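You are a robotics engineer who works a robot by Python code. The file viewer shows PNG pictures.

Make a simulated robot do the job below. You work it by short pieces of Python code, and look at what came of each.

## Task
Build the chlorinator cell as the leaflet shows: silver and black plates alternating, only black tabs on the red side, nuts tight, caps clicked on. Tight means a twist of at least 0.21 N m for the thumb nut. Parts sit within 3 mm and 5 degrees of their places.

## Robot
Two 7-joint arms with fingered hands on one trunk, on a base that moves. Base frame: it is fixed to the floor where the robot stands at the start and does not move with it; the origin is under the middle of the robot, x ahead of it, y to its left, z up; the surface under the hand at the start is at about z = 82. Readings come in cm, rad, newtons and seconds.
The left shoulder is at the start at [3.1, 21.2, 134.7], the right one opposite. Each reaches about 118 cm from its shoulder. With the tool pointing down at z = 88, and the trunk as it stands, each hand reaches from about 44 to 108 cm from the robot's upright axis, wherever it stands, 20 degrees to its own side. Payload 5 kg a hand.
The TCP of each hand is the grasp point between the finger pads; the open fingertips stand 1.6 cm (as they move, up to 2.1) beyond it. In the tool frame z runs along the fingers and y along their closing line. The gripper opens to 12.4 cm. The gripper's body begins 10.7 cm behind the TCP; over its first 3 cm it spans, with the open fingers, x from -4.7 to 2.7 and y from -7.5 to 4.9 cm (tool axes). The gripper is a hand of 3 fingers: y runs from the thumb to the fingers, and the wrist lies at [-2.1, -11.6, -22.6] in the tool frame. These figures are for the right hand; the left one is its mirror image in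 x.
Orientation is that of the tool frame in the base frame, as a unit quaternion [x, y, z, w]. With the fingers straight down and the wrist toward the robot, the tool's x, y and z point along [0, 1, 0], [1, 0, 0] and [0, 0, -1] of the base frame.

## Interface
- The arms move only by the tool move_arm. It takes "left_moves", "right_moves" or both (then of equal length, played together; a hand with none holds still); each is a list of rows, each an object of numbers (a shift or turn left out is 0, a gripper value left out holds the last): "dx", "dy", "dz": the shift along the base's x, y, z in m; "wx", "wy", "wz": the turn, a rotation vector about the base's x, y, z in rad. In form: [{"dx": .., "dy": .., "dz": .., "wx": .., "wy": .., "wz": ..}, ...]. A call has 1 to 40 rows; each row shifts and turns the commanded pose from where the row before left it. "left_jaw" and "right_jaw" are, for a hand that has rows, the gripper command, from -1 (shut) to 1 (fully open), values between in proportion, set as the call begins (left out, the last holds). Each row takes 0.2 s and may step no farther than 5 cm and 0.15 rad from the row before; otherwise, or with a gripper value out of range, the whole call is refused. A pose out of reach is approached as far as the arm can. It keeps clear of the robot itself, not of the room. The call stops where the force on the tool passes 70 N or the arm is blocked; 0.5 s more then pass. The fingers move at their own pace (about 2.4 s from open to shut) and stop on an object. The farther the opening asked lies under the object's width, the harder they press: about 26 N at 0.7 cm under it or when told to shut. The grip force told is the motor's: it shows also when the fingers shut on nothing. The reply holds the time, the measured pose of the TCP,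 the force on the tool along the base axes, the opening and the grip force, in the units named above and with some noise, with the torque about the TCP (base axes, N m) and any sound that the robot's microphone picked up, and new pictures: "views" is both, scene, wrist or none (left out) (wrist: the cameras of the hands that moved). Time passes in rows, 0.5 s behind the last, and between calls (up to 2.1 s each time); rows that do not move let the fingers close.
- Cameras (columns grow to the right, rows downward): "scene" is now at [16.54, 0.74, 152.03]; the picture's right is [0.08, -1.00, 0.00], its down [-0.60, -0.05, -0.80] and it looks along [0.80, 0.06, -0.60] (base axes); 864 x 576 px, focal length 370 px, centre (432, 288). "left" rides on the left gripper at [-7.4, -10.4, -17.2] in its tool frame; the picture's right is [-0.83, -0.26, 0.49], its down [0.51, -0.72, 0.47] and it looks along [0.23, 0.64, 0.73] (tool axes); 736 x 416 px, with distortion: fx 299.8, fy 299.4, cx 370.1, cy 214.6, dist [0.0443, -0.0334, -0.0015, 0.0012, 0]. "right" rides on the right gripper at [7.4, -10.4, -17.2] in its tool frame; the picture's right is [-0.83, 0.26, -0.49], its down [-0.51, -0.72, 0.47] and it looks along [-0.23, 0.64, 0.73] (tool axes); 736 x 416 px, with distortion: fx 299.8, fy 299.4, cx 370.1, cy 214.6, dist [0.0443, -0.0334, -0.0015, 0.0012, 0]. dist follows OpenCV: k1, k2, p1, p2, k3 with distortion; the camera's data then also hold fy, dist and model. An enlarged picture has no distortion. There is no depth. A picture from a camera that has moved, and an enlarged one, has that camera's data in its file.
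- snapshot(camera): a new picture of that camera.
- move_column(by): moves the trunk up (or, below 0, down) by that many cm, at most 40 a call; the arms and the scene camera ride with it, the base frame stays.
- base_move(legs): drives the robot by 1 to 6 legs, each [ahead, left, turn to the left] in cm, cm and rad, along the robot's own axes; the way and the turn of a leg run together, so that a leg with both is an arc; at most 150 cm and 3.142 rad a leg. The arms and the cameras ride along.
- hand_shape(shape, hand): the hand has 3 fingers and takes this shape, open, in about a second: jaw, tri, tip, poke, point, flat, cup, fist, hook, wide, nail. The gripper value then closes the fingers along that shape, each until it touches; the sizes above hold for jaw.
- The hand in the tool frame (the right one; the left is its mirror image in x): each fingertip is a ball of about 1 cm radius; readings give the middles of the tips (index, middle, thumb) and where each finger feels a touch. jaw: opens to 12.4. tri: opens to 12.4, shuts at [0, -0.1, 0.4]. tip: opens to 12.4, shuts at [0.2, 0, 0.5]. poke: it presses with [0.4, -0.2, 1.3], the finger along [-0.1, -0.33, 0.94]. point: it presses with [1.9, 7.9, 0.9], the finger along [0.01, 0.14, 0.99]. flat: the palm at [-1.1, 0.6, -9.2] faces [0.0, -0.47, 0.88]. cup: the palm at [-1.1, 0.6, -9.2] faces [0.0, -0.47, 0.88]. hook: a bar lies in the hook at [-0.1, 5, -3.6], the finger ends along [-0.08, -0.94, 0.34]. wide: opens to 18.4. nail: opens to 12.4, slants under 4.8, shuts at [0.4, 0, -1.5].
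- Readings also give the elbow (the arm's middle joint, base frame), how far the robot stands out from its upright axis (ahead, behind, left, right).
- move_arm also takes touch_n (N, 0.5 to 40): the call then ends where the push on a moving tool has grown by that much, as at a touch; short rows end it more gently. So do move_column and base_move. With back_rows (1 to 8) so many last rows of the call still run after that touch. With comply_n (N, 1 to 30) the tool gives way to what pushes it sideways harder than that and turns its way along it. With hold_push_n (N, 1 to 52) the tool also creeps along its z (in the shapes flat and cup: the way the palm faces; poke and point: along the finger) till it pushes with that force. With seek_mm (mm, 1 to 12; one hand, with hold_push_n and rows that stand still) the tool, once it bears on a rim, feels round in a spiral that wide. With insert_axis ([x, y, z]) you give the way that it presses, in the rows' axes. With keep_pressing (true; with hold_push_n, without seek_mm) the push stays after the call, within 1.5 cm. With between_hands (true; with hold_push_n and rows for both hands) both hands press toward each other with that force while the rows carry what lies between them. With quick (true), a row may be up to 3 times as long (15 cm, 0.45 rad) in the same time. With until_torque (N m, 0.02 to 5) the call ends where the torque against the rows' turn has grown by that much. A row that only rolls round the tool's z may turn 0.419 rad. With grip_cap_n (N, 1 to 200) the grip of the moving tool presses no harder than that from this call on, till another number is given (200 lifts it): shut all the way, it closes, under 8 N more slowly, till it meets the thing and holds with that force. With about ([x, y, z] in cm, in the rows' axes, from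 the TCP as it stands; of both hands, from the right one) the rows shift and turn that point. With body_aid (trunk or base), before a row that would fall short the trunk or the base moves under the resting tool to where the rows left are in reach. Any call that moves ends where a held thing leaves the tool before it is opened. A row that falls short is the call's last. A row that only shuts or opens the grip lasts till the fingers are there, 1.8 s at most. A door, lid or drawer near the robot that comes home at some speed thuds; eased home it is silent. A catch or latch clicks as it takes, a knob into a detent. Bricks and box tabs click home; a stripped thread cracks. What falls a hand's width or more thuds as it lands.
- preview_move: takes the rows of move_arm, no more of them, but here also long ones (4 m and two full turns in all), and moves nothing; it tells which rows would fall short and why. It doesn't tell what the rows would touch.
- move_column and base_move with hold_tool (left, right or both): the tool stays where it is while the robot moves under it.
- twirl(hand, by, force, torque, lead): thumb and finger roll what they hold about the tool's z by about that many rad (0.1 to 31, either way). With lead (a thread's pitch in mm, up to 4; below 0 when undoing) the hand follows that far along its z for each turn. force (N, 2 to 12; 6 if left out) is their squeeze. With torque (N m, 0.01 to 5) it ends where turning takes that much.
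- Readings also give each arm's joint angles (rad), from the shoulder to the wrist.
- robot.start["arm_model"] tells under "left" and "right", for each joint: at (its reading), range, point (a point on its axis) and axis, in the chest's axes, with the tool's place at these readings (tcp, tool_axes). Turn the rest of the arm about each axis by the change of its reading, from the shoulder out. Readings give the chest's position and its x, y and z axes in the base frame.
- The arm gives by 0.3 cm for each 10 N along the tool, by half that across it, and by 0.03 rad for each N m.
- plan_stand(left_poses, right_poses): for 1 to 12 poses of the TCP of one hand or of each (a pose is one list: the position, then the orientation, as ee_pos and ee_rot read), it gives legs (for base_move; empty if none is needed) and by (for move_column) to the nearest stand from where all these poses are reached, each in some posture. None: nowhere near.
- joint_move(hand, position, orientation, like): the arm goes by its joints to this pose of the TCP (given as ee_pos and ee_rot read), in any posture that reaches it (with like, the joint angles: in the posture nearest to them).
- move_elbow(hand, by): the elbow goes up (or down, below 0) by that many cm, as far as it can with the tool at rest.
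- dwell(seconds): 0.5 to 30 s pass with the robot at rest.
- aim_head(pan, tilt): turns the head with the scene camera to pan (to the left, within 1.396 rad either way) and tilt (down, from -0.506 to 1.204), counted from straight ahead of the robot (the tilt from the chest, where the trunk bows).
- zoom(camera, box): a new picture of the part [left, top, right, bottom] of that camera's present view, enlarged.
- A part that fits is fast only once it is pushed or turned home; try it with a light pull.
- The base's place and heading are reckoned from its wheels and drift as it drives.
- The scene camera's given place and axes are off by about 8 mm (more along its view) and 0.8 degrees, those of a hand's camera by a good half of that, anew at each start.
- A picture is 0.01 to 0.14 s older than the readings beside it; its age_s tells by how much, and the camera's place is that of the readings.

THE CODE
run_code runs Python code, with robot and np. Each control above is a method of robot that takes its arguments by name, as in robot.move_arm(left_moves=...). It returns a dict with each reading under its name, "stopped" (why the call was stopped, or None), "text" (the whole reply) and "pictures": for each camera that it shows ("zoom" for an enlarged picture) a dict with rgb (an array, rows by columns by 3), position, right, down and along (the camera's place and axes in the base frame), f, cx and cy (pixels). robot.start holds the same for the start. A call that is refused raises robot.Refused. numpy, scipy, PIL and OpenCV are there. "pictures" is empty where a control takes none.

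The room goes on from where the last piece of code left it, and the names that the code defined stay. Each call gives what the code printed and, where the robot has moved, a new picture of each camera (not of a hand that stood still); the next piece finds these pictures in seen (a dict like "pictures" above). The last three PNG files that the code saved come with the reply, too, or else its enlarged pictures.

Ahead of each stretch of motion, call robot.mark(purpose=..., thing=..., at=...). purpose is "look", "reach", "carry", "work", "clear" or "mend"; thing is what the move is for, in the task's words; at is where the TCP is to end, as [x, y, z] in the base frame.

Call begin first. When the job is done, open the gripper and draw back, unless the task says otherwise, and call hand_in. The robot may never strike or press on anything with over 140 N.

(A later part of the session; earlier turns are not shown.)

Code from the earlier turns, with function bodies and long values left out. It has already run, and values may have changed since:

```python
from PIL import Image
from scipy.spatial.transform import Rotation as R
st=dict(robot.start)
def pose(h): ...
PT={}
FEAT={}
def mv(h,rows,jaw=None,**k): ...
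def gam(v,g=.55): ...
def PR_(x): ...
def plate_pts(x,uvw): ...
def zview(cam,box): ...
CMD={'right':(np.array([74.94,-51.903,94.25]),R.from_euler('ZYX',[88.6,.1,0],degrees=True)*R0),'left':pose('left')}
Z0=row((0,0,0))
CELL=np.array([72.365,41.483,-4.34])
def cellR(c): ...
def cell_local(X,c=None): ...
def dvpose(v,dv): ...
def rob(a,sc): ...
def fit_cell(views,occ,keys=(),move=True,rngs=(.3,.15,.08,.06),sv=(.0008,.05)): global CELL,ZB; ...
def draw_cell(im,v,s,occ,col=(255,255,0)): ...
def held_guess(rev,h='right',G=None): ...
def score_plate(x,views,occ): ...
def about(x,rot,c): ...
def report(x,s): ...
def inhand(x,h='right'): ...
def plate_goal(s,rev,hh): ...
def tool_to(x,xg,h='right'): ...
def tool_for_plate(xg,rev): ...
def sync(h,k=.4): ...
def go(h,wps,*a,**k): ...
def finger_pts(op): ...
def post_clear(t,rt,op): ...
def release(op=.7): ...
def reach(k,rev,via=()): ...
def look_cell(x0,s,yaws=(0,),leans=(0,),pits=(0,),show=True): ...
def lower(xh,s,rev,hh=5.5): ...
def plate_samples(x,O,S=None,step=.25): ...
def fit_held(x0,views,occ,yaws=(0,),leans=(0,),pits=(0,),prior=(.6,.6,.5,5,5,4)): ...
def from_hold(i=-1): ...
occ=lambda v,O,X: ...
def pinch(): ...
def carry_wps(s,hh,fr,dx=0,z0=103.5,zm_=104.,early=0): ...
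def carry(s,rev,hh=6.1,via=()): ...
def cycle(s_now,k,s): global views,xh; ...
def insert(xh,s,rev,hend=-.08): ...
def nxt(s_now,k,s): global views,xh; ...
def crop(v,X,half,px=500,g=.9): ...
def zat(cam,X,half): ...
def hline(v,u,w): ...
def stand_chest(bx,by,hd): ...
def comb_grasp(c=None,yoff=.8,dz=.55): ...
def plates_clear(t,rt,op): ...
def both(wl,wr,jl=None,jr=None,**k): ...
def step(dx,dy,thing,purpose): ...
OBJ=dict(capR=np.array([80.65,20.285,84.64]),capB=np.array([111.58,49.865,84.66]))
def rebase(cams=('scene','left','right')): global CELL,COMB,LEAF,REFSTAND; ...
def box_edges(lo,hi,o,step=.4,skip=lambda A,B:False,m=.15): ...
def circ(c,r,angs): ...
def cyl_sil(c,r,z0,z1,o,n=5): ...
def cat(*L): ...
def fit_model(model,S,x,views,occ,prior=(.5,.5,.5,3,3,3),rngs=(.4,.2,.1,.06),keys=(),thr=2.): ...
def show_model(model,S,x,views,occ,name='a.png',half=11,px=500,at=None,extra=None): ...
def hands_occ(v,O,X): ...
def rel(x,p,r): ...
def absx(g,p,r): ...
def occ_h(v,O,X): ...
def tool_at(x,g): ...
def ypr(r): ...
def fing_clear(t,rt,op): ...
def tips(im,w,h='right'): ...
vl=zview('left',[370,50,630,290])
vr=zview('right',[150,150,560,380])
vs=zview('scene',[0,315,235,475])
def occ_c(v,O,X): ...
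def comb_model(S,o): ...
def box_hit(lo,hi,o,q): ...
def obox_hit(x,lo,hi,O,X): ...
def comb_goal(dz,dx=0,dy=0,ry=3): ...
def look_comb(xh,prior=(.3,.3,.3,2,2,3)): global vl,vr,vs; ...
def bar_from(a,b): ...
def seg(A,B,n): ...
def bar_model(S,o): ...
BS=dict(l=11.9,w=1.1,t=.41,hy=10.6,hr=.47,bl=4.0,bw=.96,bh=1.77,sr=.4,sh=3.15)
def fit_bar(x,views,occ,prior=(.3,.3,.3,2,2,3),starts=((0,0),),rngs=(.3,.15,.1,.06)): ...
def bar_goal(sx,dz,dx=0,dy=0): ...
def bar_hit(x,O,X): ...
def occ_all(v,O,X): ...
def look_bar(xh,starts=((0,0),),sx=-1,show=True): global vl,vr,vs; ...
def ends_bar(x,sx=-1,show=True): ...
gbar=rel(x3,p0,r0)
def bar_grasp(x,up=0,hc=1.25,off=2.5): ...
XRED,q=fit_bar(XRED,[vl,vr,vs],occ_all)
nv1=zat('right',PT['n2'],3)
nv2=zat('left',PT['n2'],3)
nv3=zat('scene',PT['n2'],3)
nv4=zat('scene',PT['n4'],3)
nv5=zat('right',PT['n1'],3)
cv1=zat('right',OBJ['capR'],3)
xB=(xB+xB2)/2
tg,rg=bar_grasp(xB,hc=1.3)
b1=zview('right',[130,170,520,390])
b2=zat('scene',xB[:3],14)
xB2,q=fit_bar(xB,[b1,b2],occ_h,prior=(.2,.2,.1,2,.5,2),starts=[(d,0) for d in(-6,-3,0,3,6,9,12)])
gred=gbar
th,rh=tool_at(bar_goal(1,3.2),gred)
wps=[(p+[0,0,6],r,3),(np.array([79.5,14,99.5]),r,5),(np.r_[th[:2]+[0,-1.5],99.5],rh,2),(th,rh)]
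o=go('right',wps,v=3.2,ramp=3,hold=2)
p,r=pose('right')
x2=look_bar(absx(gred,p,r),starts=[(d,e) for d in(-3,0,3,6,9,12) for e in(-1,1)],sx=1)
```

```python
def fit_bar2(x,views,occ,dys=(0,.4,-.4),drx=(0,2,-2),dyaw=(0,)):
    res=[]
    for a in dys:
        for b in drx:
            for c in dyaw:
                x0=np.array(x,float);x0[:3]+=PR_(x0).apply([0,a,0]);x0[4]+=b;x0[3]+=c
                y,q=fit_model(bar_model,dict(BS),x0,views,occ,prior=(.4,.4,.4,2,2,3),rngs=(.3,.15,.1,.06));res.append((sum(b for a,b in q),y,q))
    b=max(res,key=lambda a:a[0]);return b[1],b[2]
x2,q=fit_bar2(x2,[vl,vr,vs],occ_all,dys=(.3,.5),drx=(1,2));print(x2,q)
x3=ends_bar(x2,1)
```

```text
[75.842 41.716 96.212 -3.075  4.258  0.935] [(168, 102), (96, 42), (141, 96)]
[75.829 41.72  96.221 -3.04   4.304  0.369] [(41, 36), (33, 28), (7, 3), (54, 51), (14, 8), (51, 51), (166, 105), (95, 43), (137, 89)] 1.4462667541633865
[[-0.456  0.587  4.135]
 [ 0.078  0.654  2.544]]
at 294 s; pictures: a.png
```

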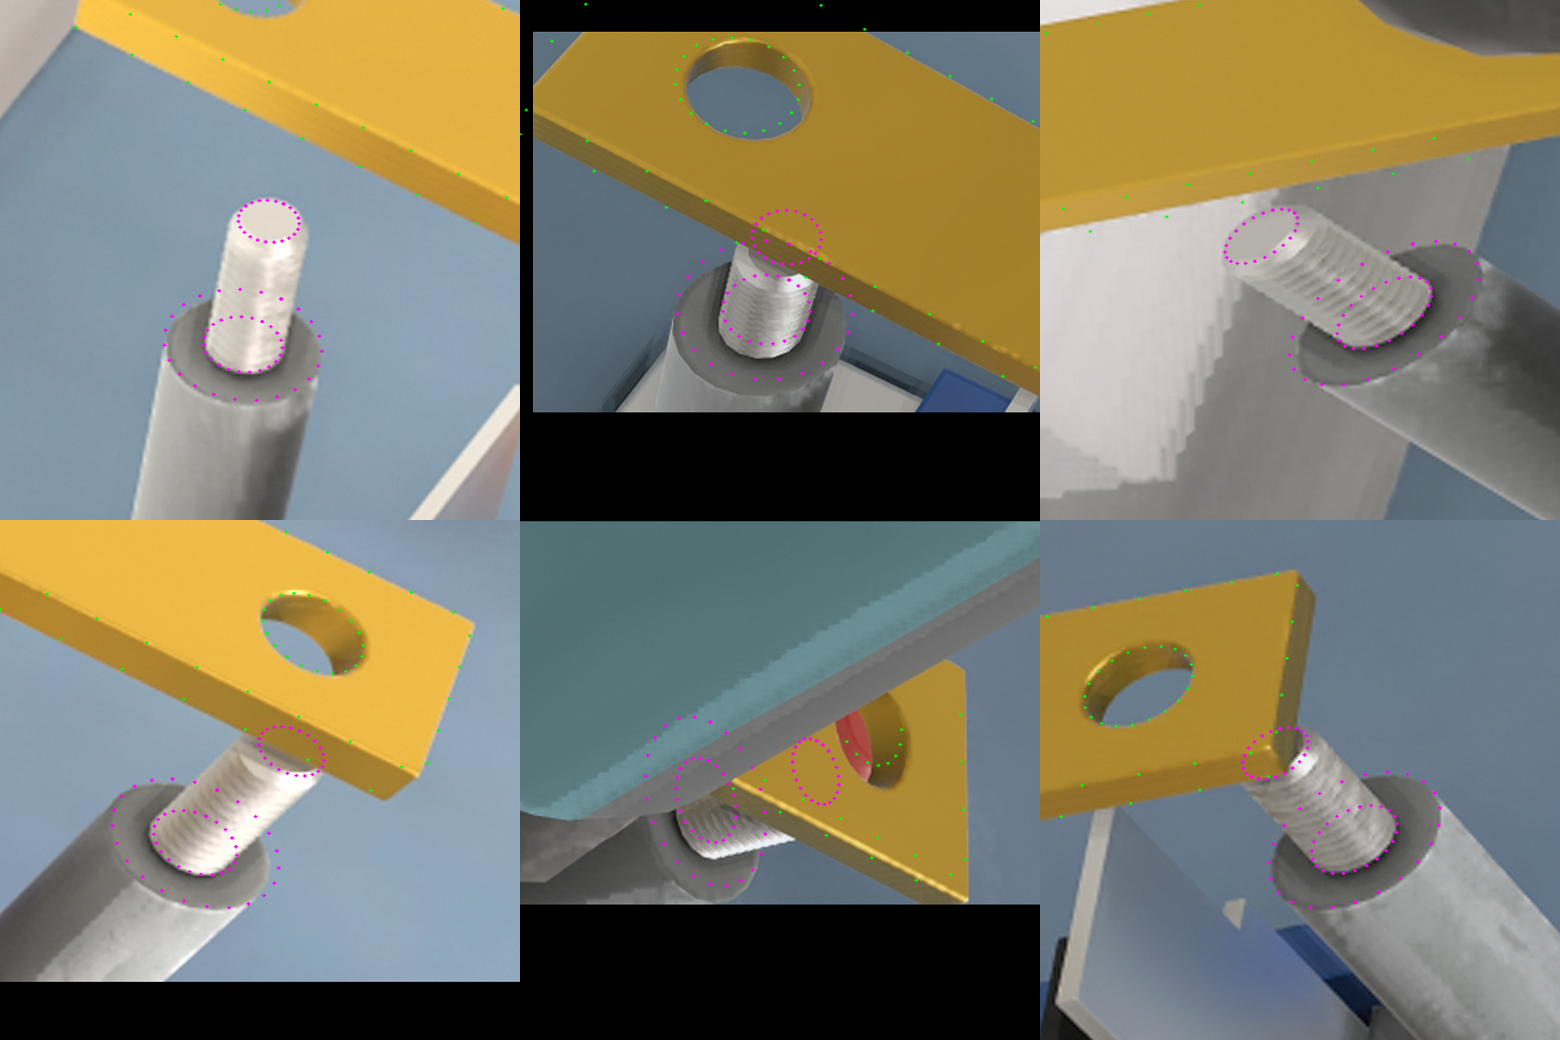

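```python
x3,q=fit_bar(x3,[vl,vs],occ_all,rngs=(.15,.1,.06));print(x3,q);print(cell_local(plate_pts(x3,[[0,10.6,0],[0,-10.6,0]]))-[[3.4,10.6,9.5],[3.4,-10.6,9.5]])
p,r=pose('right');gbar=rel(x3,p,r)
th,rh=tool_at(bar_goal(1,2.0),gbar);print(th,ypr(rh))
o=go('right',[(th,rh)],v=.4,w=.022,ramp=1,hold=1)
def look_bar(xh,starts=((0,0),),sx=-1,show=True):
    global vl,vr,vs
    vl=zview('left',[350,40,640,290]);vr=zview('right',[60,130,560,416]);vs=zview('scene',[0,300,240,475])
    oc=lambda v,O,X: occ_all(v,O,X)|bar_hit(xh,O,X)
    print([fit_cell([v],oc,move=False,rngs=(.2,.12,.08,.06)) for v in(vl,vr,vs)],vr['dv']*[57,57,57,1,1,1])
    x1,q=fit_bar(xh,[vl,vs],occ_all,starts=starts);print(xh,x1,q,x1[3]-CELL[2]);print(cell_local(plate_pts(x1,[[0,10.6,0],[0,-10.6,0]]))-[[sx*3.4,10.6,9.5],[sx*3.4,-10.6,9.5]])
    if show: show_model(bar_model,BS,x1,[vl,vr,vs],occ_all,'a.png',half=14,px=640)
    return x1
p,r=pose('right');print(st['right_fingertips'])
x2=look_bar(absx(gbar,p,r),starts=[(0,0),(-1.5,0),(1.5,0),(0,1.5),(0,-1.5)],sx=1,show=False);x3=ends_bar(x2,1)
```

```text
[76.006 41.726 96.075 -3.937  3.57   0.685] [(174, 122), (164, 141)]
[[-0.115  0.62   3.853]
 [ 0.088  0.662  2.533]]
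[75.845 40.471 96.478] [-6.54 -3.35 -3.82]
t 295.5 right [75.81 40.62 96.36] ypr [-6.44 -3.71 -3.93] F [-0.1, 0.0, -2.4] T [-0.03, -0.01, 0.03] open 1.47 grip 26.1 q [1.524, 0.136, -1.562, 1.513, 0.613, -1.768, 1.773] elbow [66.95, -2.79, 121.31] right joints allow a turn about the tool's z of: [1.396, -4.363]
   err [-0.035  0.149 -0.118] [-0.155 -0.349  0.093]
[[0.8, 1.5, 0.47], [-1.3, -0.3, -7.02], [0.47, -1.99, 0.44]]
[[(305, 0.016)], [(100, 0.023)], [(255, 0.006)]] [-0.029  0.021 -0.004 -0.024 -0.063  0.024]
[75.943 41.232 94.763 -4.393 -0.128 -0.36 ] [75.884 41.168 94.859 -4.481 -0.093 -0.15 ] [(168, 121), (158, 127)] 0.00568592883959429
[[-0.092  0.074  1.96 ]
 [-0.089  0.074  1.994]]
[75.886 41.164 94.857 -4.476 -0.073 -0.934] [(67, 64), (17, 14), (49, 48), (58, 56), (11, 11), (55, 55), (168, 128), (67, 35), (157, 123)] 0.010182682574360946
[[-0.09   0.071  1.962]
 [-0.087  0.071  1.989]]
at 295 s; pictures: scene, right, a.png
```

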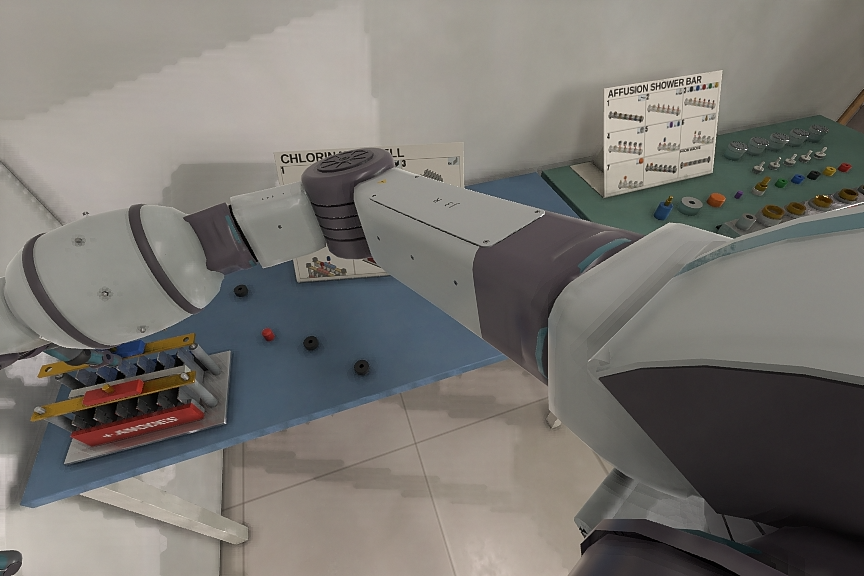

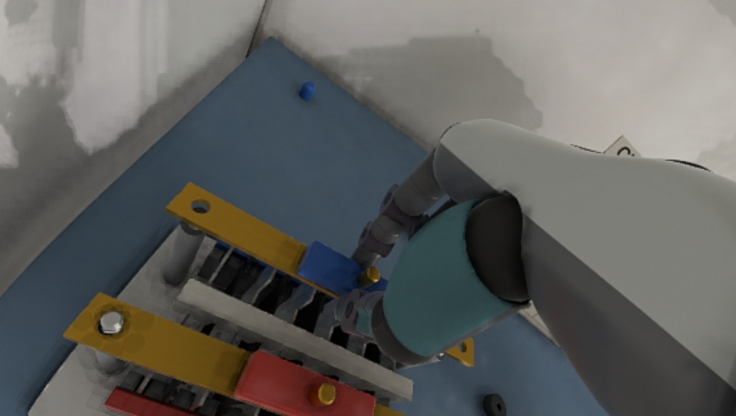

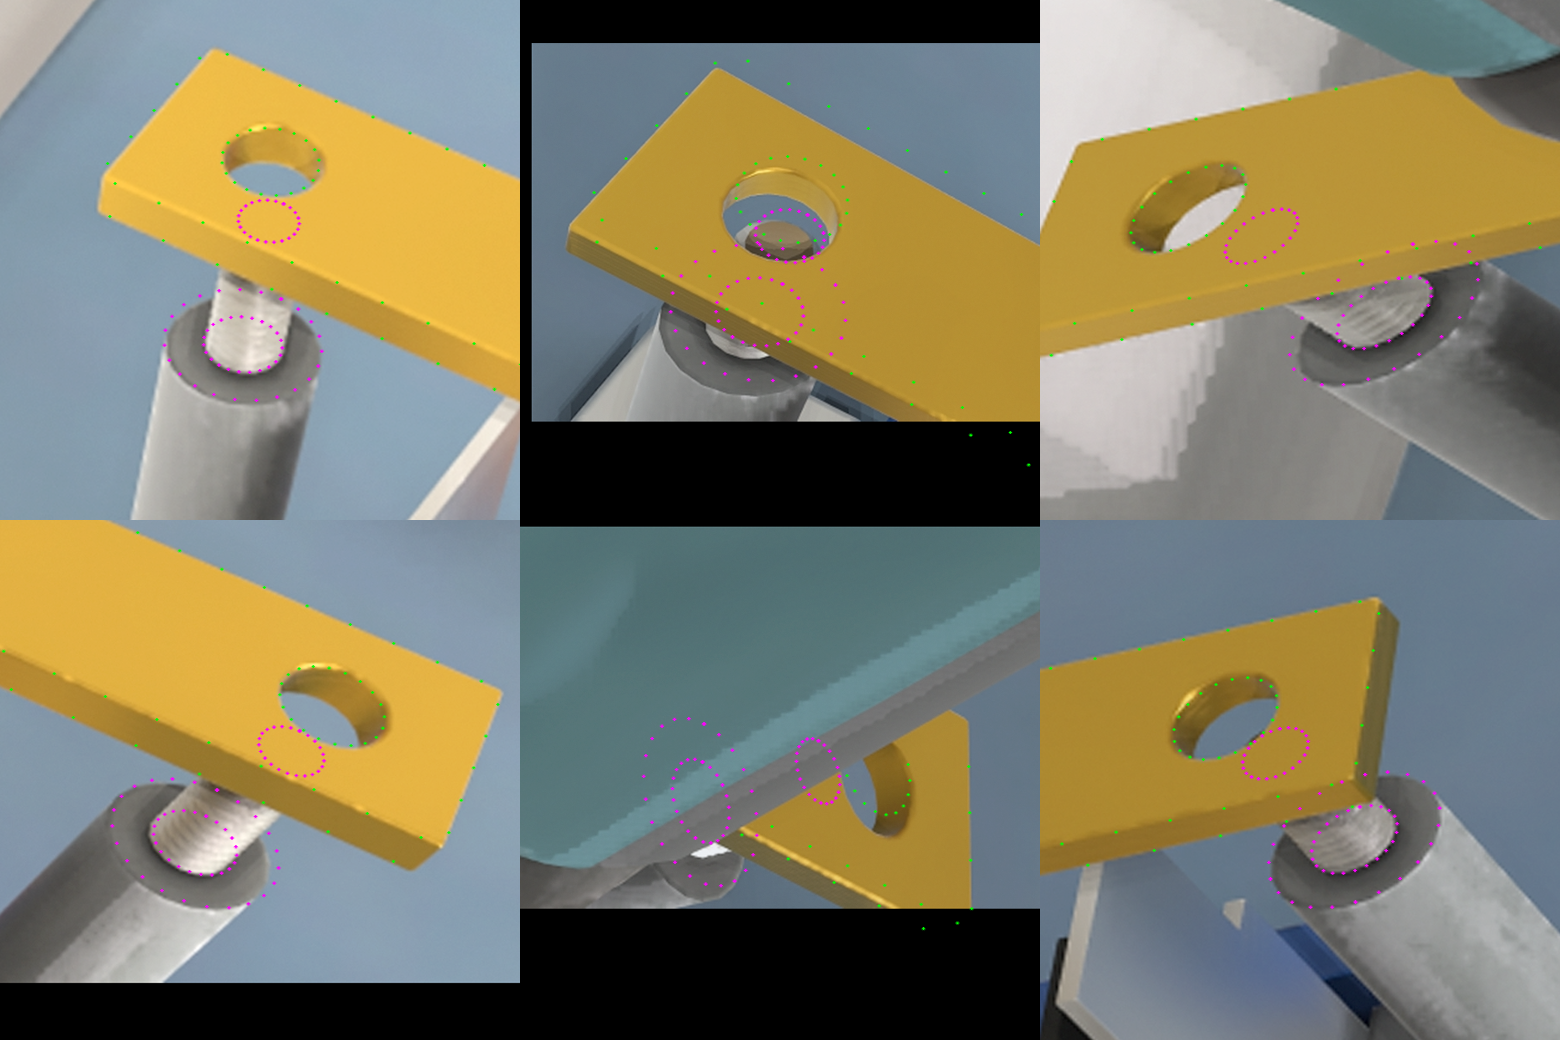

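```python
p,r=CMD['right'];p0,r0=pose('right');gbar=rel(x3,p0,r0);d=cellR(CELL).apply([.07,-.06,0])
o=go('right',[(p+d+[0,0,-.25],r,0),(p+d+[0,0,-2.2],r)],v=.3,ramp=1,touch_n=5)
p,r=pose('right');print(st['right_fingertips'])
x2=look_bar(absx(gbar,p,r),starts=[(0,0),(0,2),(0,-2)],sx=1,show=False);x3=ends_bar(x2,1)
```

```text
t 297.5 right [75.94 40.58 94.27] ypr [-6.53 -3.79 -3.85] F [0.2, 0.4, 2.6] T [0.02, 0.01, -0.03] open 1.38 grip 26.1 q [1.497, 0.134, -1.573, 1.497, 0.59, -1.747, 1.778] elbow [66.18, -2.76, 120.32] right joints allow a turn about the tool's z of: [1.396, -4.189]
   err [0.042 0.122 0.033] [-0.025 -0.318 -0.02 ]
[[0.2, 1.62, 0.51], [-1.3, -0.3, -7.02], [0.57, -1.9, 0.45]]
[[(268, 0.014)], [(82, 0.037)], [(231, 0.007)]] [-0.007  0.029 -0.02  -0.028 -0.094 -0.001]
[76.019 41.126 92.768 -4.556  0.009 -1.018] [75.995 41.083 92.62  -4.845  0.067 -0.158] [(64, 21), (65, 40)] -0.35830948693054054
[[ 0.092 -0.002 -0.249]
 [-0.04  -0.001 -0.274]]
[75.967 41.087 92.627 -4.947 -0.11   0.499] [(11, 11), (16, 12), (14, 13), (11, 9), (7, 6), (15, 14), (63, 21), (53, 24), (67, 36)] -0.4605116076105329
[[ 0.083 -0.    -0.275]
 [-0.087  0.001 -0.234]]
at 298 s; pictures: scene, right, a.png
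```

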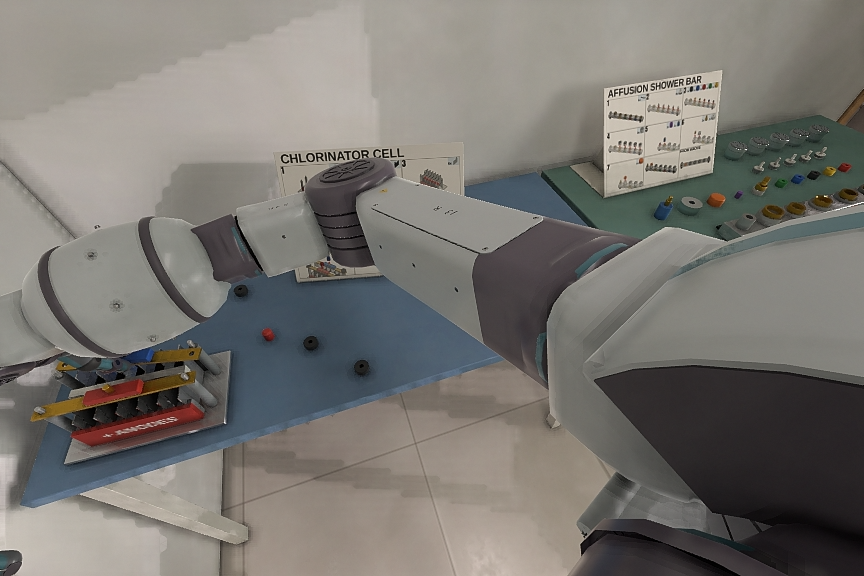

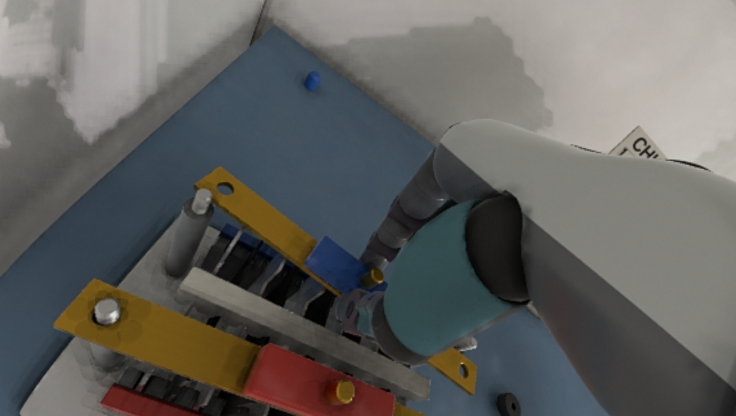

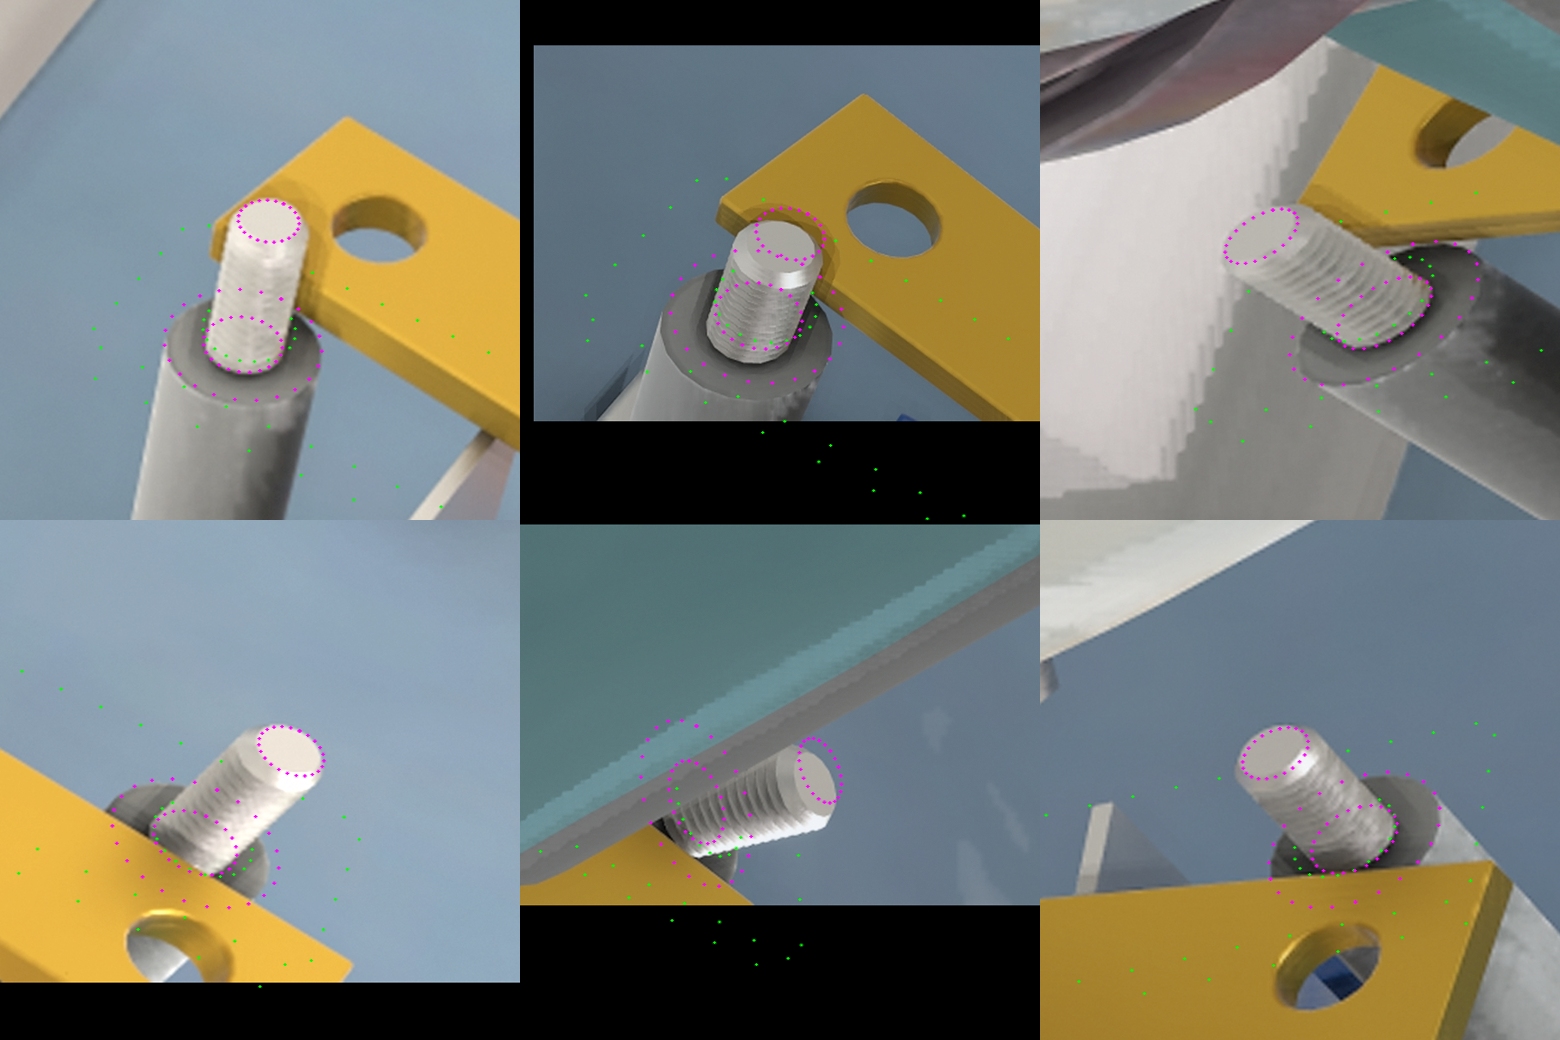

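```python
x3,q=fit_bar(absx(gbar,*pose('right')),[vl,vs],occ_all,starts=[(d,0) for d in(-8,-9.5,-11,-12.5)]);print(x3,q)
p0,r0=pose('right');gbar=rel(x3,p0,r0);p,r=CMD['right']
th,rh=tool_at(bar_goal(1,2.2),gbar);print(th,ypr(rh))
robot.mark(purpose='mend',thing='blue bar',at=th.tolist())
o=go('right',[(p+[0,0,2.3],r,.2),(th,rh)],v=.6,w=.035,ramp=1,hold=2)
p,r=pose('right');print(st['right_fingertips'])
x2=look_bar(absx(gbar,p,r),starts=[(d,e) for d in(-3,0,3,6,9,12) for e in(-1,1)],sx=1)
```

```text
[ 75.982  40.788  92.817 -14.528   0.017  -0.205] [(167, 116), (118, 90)]
[75.969 40.874 96.535] [ 3.51 -3.59 -3.83]
t 300.0 right [76.05 40.75 96.47] ypr [ 2.88 -3.64 -3.82] F [2.1, -0.8, -2.7] T [-0.03, -0.04, -0.28] open 1.51 grip 25.9 q [1.532, 0.175, -1.574, 1.56, 0.599, -1.665, 1.66] elbow [67.37, -4.23, 121.69] right joints allow a turn about the tool's z of: [1.571, -4.189]
   err [ 0.081 -0.124 -0.065] [ 0.013 -0.047 -0.631]
[[0.2, 1.62, 0.51], [-1.3, -0.3, -7.02], [0.56, -1.9, 0.26]]
[[(312, 0.013)], [(158, 0.01)], [(255, 0.007)]] [-0.021 -0.016 -0.009  0.066 -0.083 -0.014]
[76.053 40.963 95.017 -5.117  0.017 -0.046] [ 75.99   41.1    95.02  -11.761  -2.721  -1.599] [(160, 128), (127, 82)] -7.2747288532711725
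[[ 1.361 -0.082  1.635]
 [-1.32   0.112  2.642]]
at 300 s; pictures: scene, right, a.png
```

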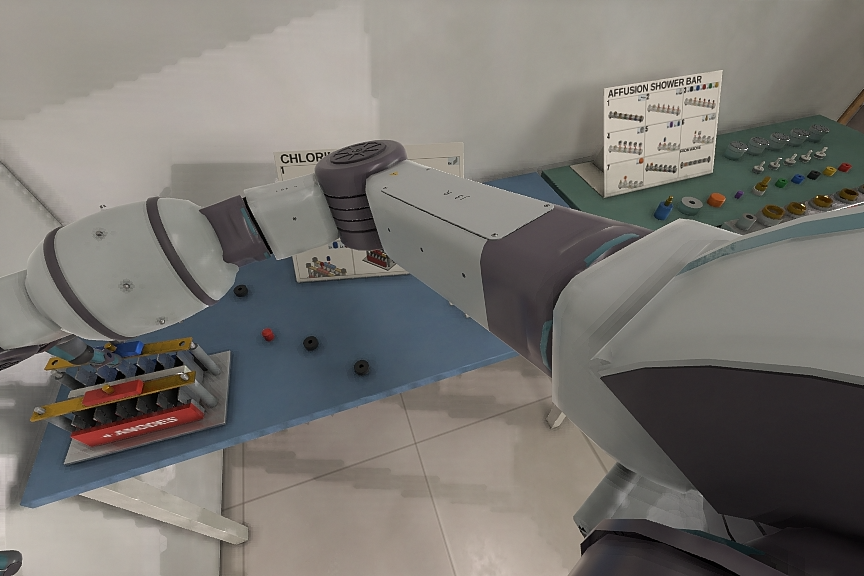

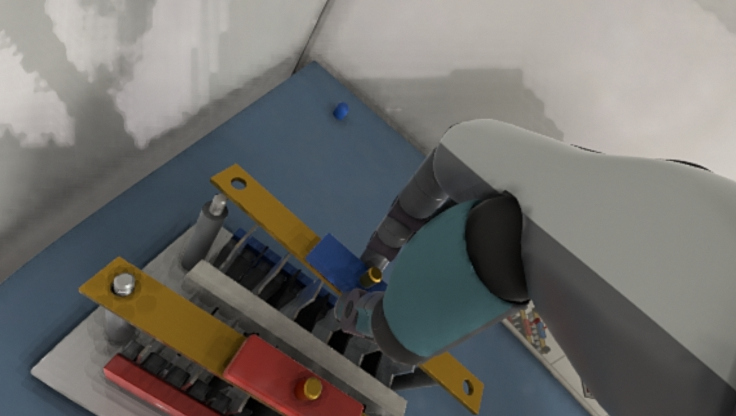

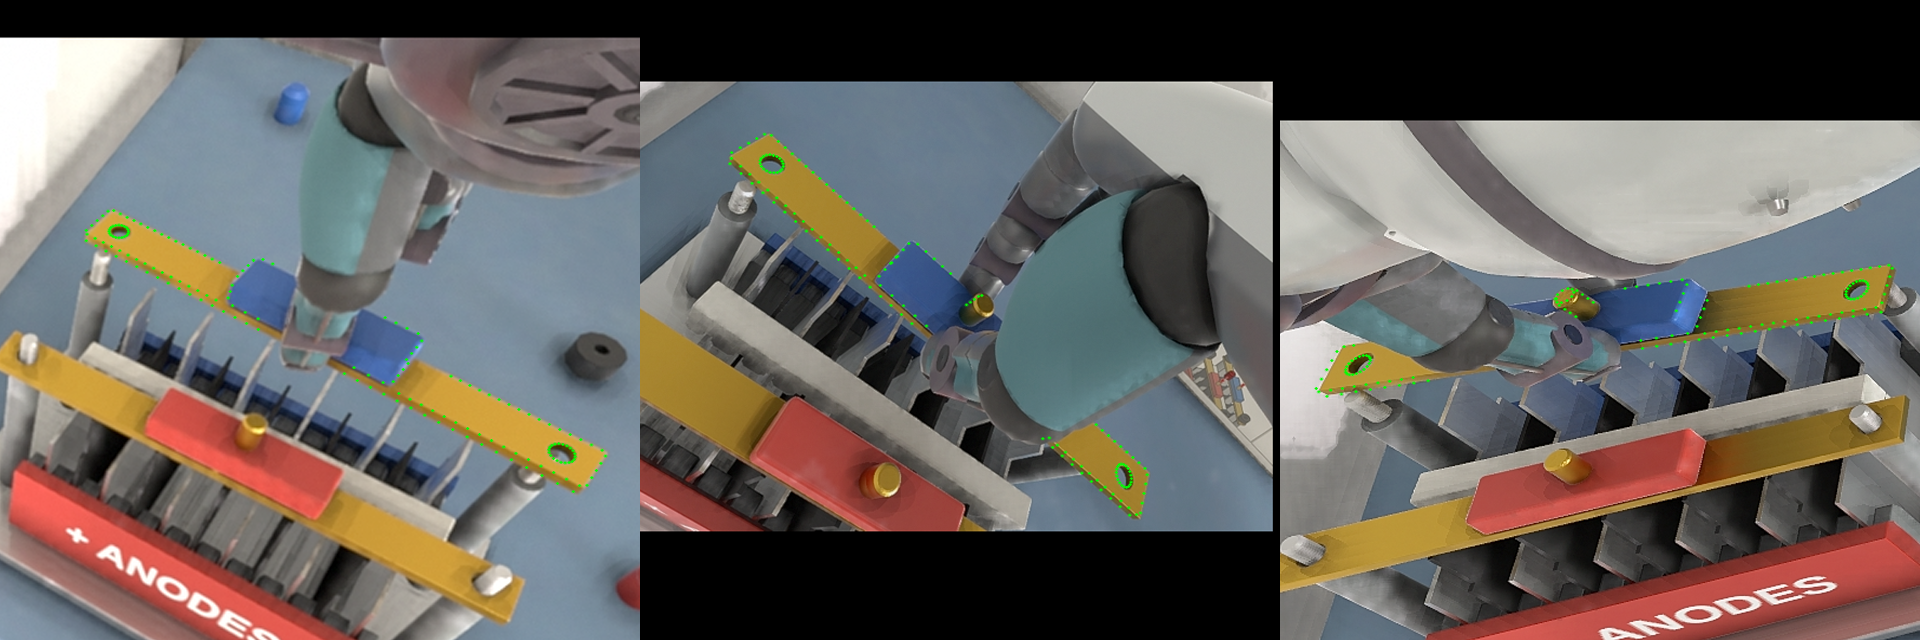

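```python
p,r=CMD['right']
r1=R.from_euler('z',-3,degrees=True)*R.from_rotvec(np.radians(2.7)*cellR(CELL).apply([1,0,0]))*r
o=go('right',[(p+[0,0,.9],r1)],v=.3,w=.02,ramp=1,hold=2)
p,r=pose('right');print(st['right_fingertips'])
x0=x2.copy();x0[2]+=.9;x0[4]=0
x2=look_bar(x0,starts=[(d,e) for d in(0,2,4,6,9) for e in(-1,1)],sx=1)
```

```text
t 301.7 right [75.86 40.89 97.43] ypr [ 0.29 -3.97 -1.39] F [-0.9, 0.3, -2.5] T [-0.01, -0.01, 0.0] open 1.34 grip 25.9 q [1.536, 0.185, -1.566, 1.585, 0.593, -1.676, 1.723] elbow [67.38, -5.07, 121.71] right joints allow a turn about the tool's z of: [1.571, -4.189]
   err [-0.109  0.016 -0.005] [-0.235 -0.01  -0.06 ]
[[0.35, 1.37, 0.49], [-1.3, -0.3, -7.02], [-0.7, -2.05, 0.32]]
[[(295, 0.015)], [(146, 0.012)], [(258, 0.007)]] [ 0.022 -0.007 -0.01   0.115 -0.058 -0.024]
[ 75.99   41.1    95.92  -11.761   0.     -1.599] [75.945 41.022 96.287 -7.64   1.32  -3.161] [(9, 5), (24, 16)] -3.153456161847382
[[ 0.564 -0.085  3.649]
 [-0.602 -0.048  3.161]]
at 302 s; pictures: scene, right, a.png
```

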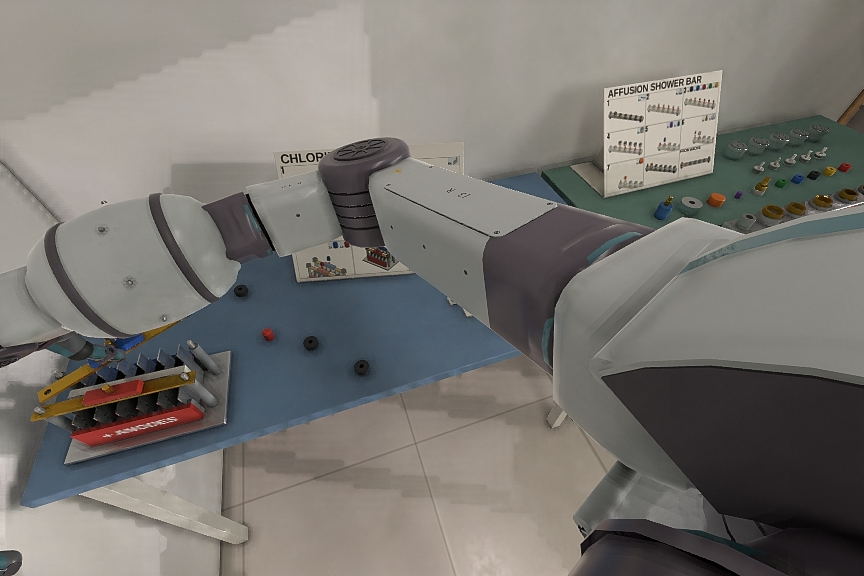

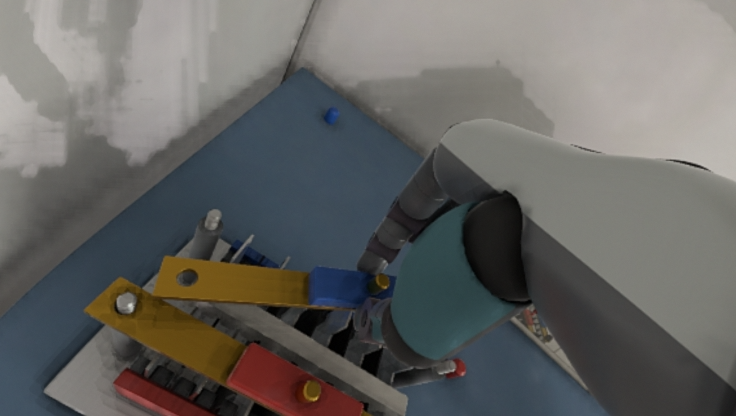

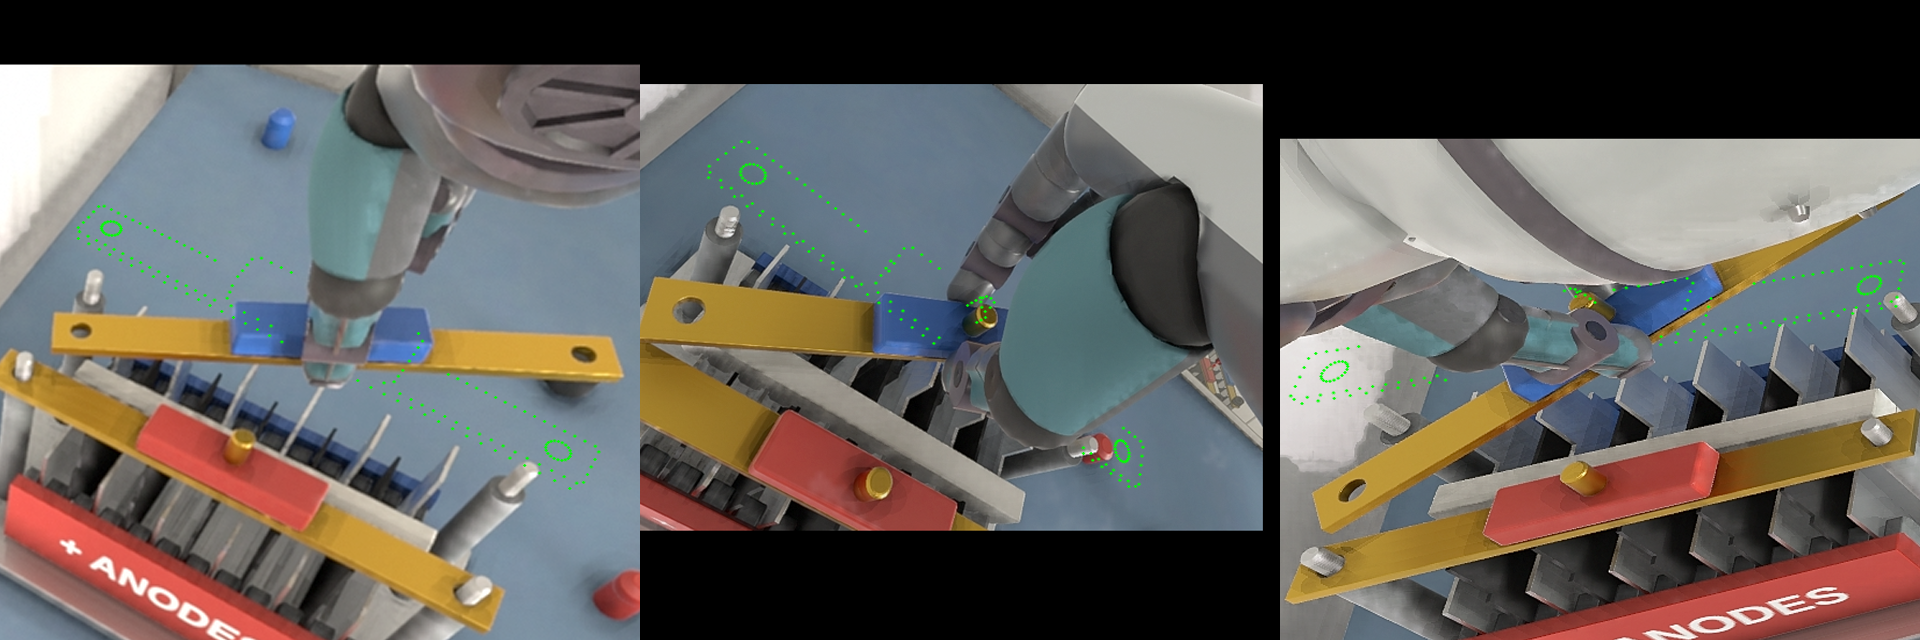

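```python
x2,q=fit_bar(x0,[vl,vr,vs],occ_all,starts=[(d,e) for d in(28,30,32,34,36,38) for e in(-2,0,2)]);print(x2,q)
x2,q=fit_bar2(x2,[vl,vr,vs],occ_all,dys=(0,.3,-.3),drx=(0,1.5,-1.5));print(x2,q,cell_local(plate_pts(x2,[[0,10.6,0],[0,0,0],[0,-10.6,0]])))
show_model(bar_model,BS,x2,[vl,vr,vs],occ_all,'a.png',half=14,px=640)
p,r=pose('right');g=rel(x2,p,r);print(g[0],(r.inv()*PR_(x2)).as_euler('ZXY',degrees=True),st.get('right_touch'))
print(r.inv().apply(plate_pts(x2,[0,0,1.2])-p));print(PR_(x2).inv().apply(p+r.apply(np.array(st['right_fingertips']))-x2[:3]))
```

```text
[75.809 40.975 95.901 24.008 -0.668 -2.04 ] [(103, 49), (67, 30), (86, 36)]
[75.807 40.535 95.894 21.783 -4.222 -0.906] [(172, 94), (100, 74), (128, 99)] [[ -1.397   8.917  11.733]
 [  3.282  -0.563  12.513]
 [  7.961 -10.042  13.293]]
[-0.318 -0.161  1.536] [-111.697    1.47  -177.724] [[0.09, 0.79, 0.36], None, [-0.52, -1.32, 0.27]]
[-0.272 -0.128  0.338]
[[ 1.627  0.028  1.113]
 [-0.831 -1.08   8.505]
 [-1.944  0.312  1.148]]
at 302 s; pictures: a.png
```

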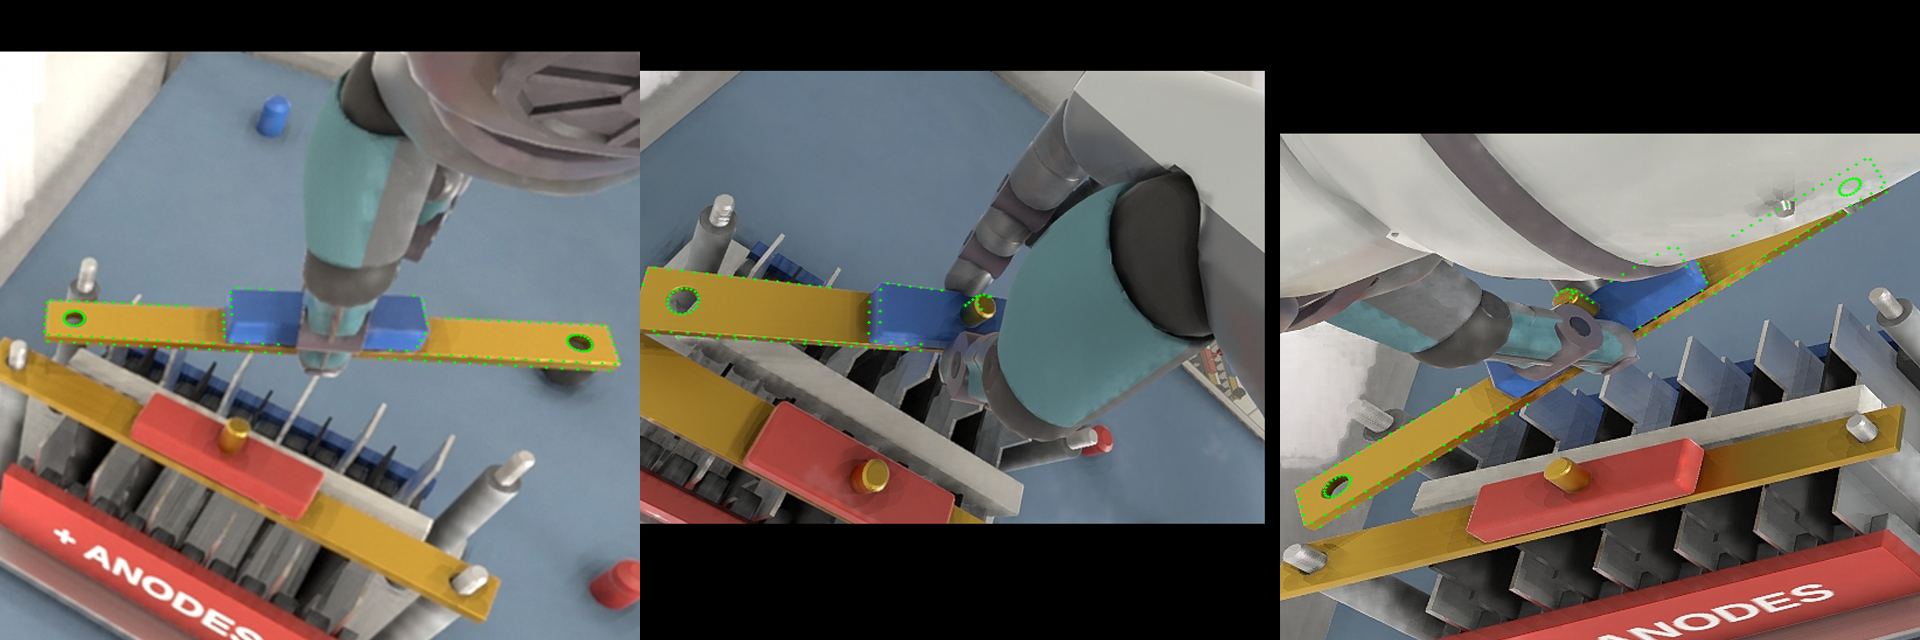

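```python
p0,r0=pose('right');gbar=rel(x2,p0,r0)
xm=x2.copy();xm[2]+=.2;xm[3]-=6;xm[4]=0;xm[5]=0
th,rh=tool_at(bar_goal(1,2.7),gbar);print(th,ypr(rh))
wps=[(*tool_at(xm,gbar),0),(th,rh)]
robot.mark(purpose='mend',thing='blue bar',at=th.tolist())
o=go('right',wps,v=.5,w=.05,ramp=2,hold=2)
p,r=pose('right');print(st['right_fingertips'])
x2=look_bar(absx(gbar,p,r),starts=[(d,e) for d in(0,-2.5,2.5,-5,-8,-11,-14,-17,-20) for e in(0,)],sx=1)
```

```text
[76.189 41.266 97.133] [-26.18  -1.57   2.21]
t 304.6 right [76.07 41.27 97.08] ypr [-26.18  -1.68   2.05] F [0.0, 0.1, -2.7] T [0.0, 0.01, -0.01] open 1.43 grip 25.8 q [1.475, 0.079, -1.47, 1.424, 0.618, -1.904, 2.033] elbow [65.15, -0.07, 119.37] right joints allow a turn about the tool's z of: [1.047, -4.712]
   err [-0.119  0.004 -0.053] [-0.186 -0.034  0.003]
[[0.55, 1.52, 0.58], [-1.3, -0.3, -7.02], [0.31, -2.05, 0.44]]
[[(307, 0.016)], [(48, 0.015)], [(257, 0.008)]] [ 0.02   0.028  0.007  0.074 -0.065  0.019]
[75.851 41.085 95.529 -4.483 -0.183 -0.048] [ 75.766  41.158  95.595 -26.654  -0.631   0.832] [(75, 26), (97, 61)] -22.168127219243058
[[ 3.792 -0.728  2.597]
 [-4.207  0.84   2.83 ]]
at 305 s; pictures: scene, right, a.png
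```

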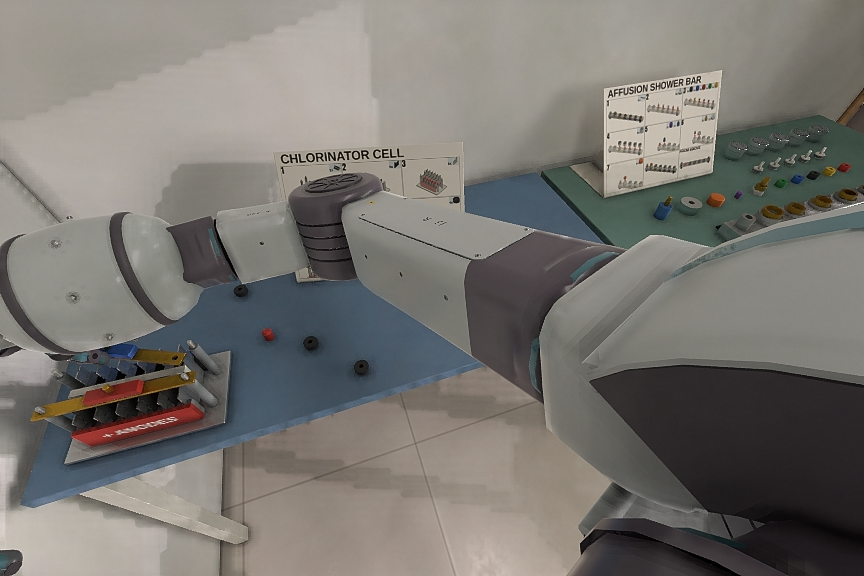

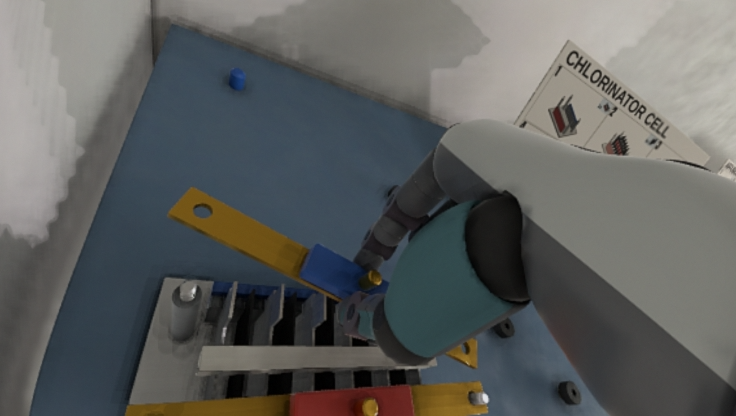

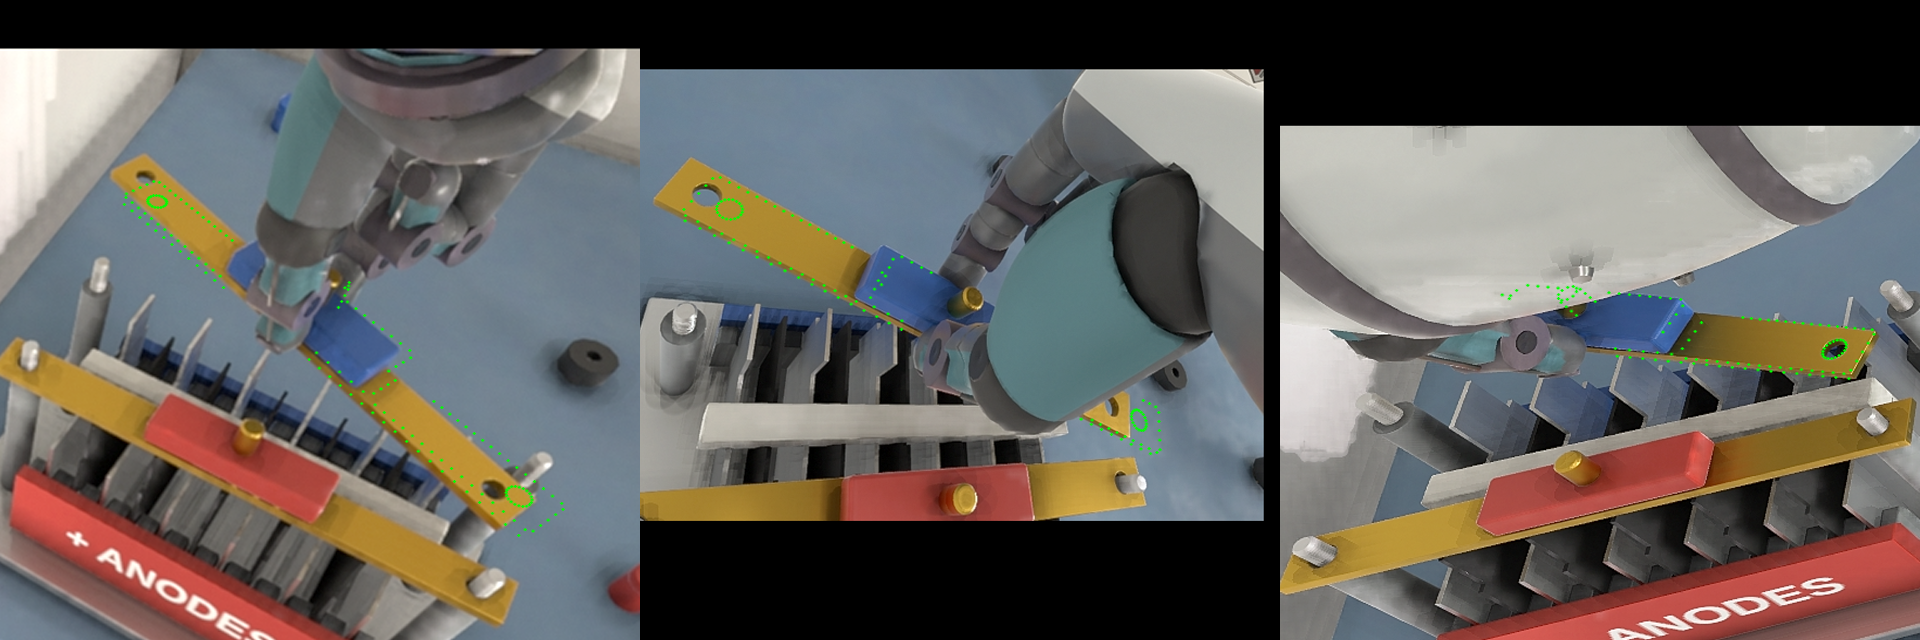

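```python
x2,q=fit_bar2(x2,[vl,vr,vs],occ_all,dys=(.6,.9),drx=(2,4,6),dyaw=(0,1.5));print(x2,q,cell_local(plate_pts(x2,[[0,10.6,0],[0,0,0],[0,-10.6,0]])))
show_model(bar_model,BS,x2,[vl,vr,vs],occ_all,'b.png',half=14,px=640)
p0,r0=pose('right');gbar=rel(x2,p0,r0);print(PR_(x2).inv().apply(p0+r0.apply(np.array(st['right_fingertips']))-x2[:3]))
th,rh=tool_at(bar_goal(1,2.5),gbar);print(th,ypr(rh))
```

```text
[ 76.134  41.898  95.641 -23.998   5.065   0.891] [(150, 95), (127, 87), (99, 74)] [[ 7.028 10.774 13.195]
 [ 3.502  0.822 12.259]
 [-0.025 -9.13  11.323]]
[[ 1.738 -0.006  0.956]
 [-0.499 -1.381  8.545]
 [-1.841 -0.112  0.936]]
[76.105 40.604 96.871] [-6.51 -2.76 -2.98]
at 305 s; pictures: b.png
```

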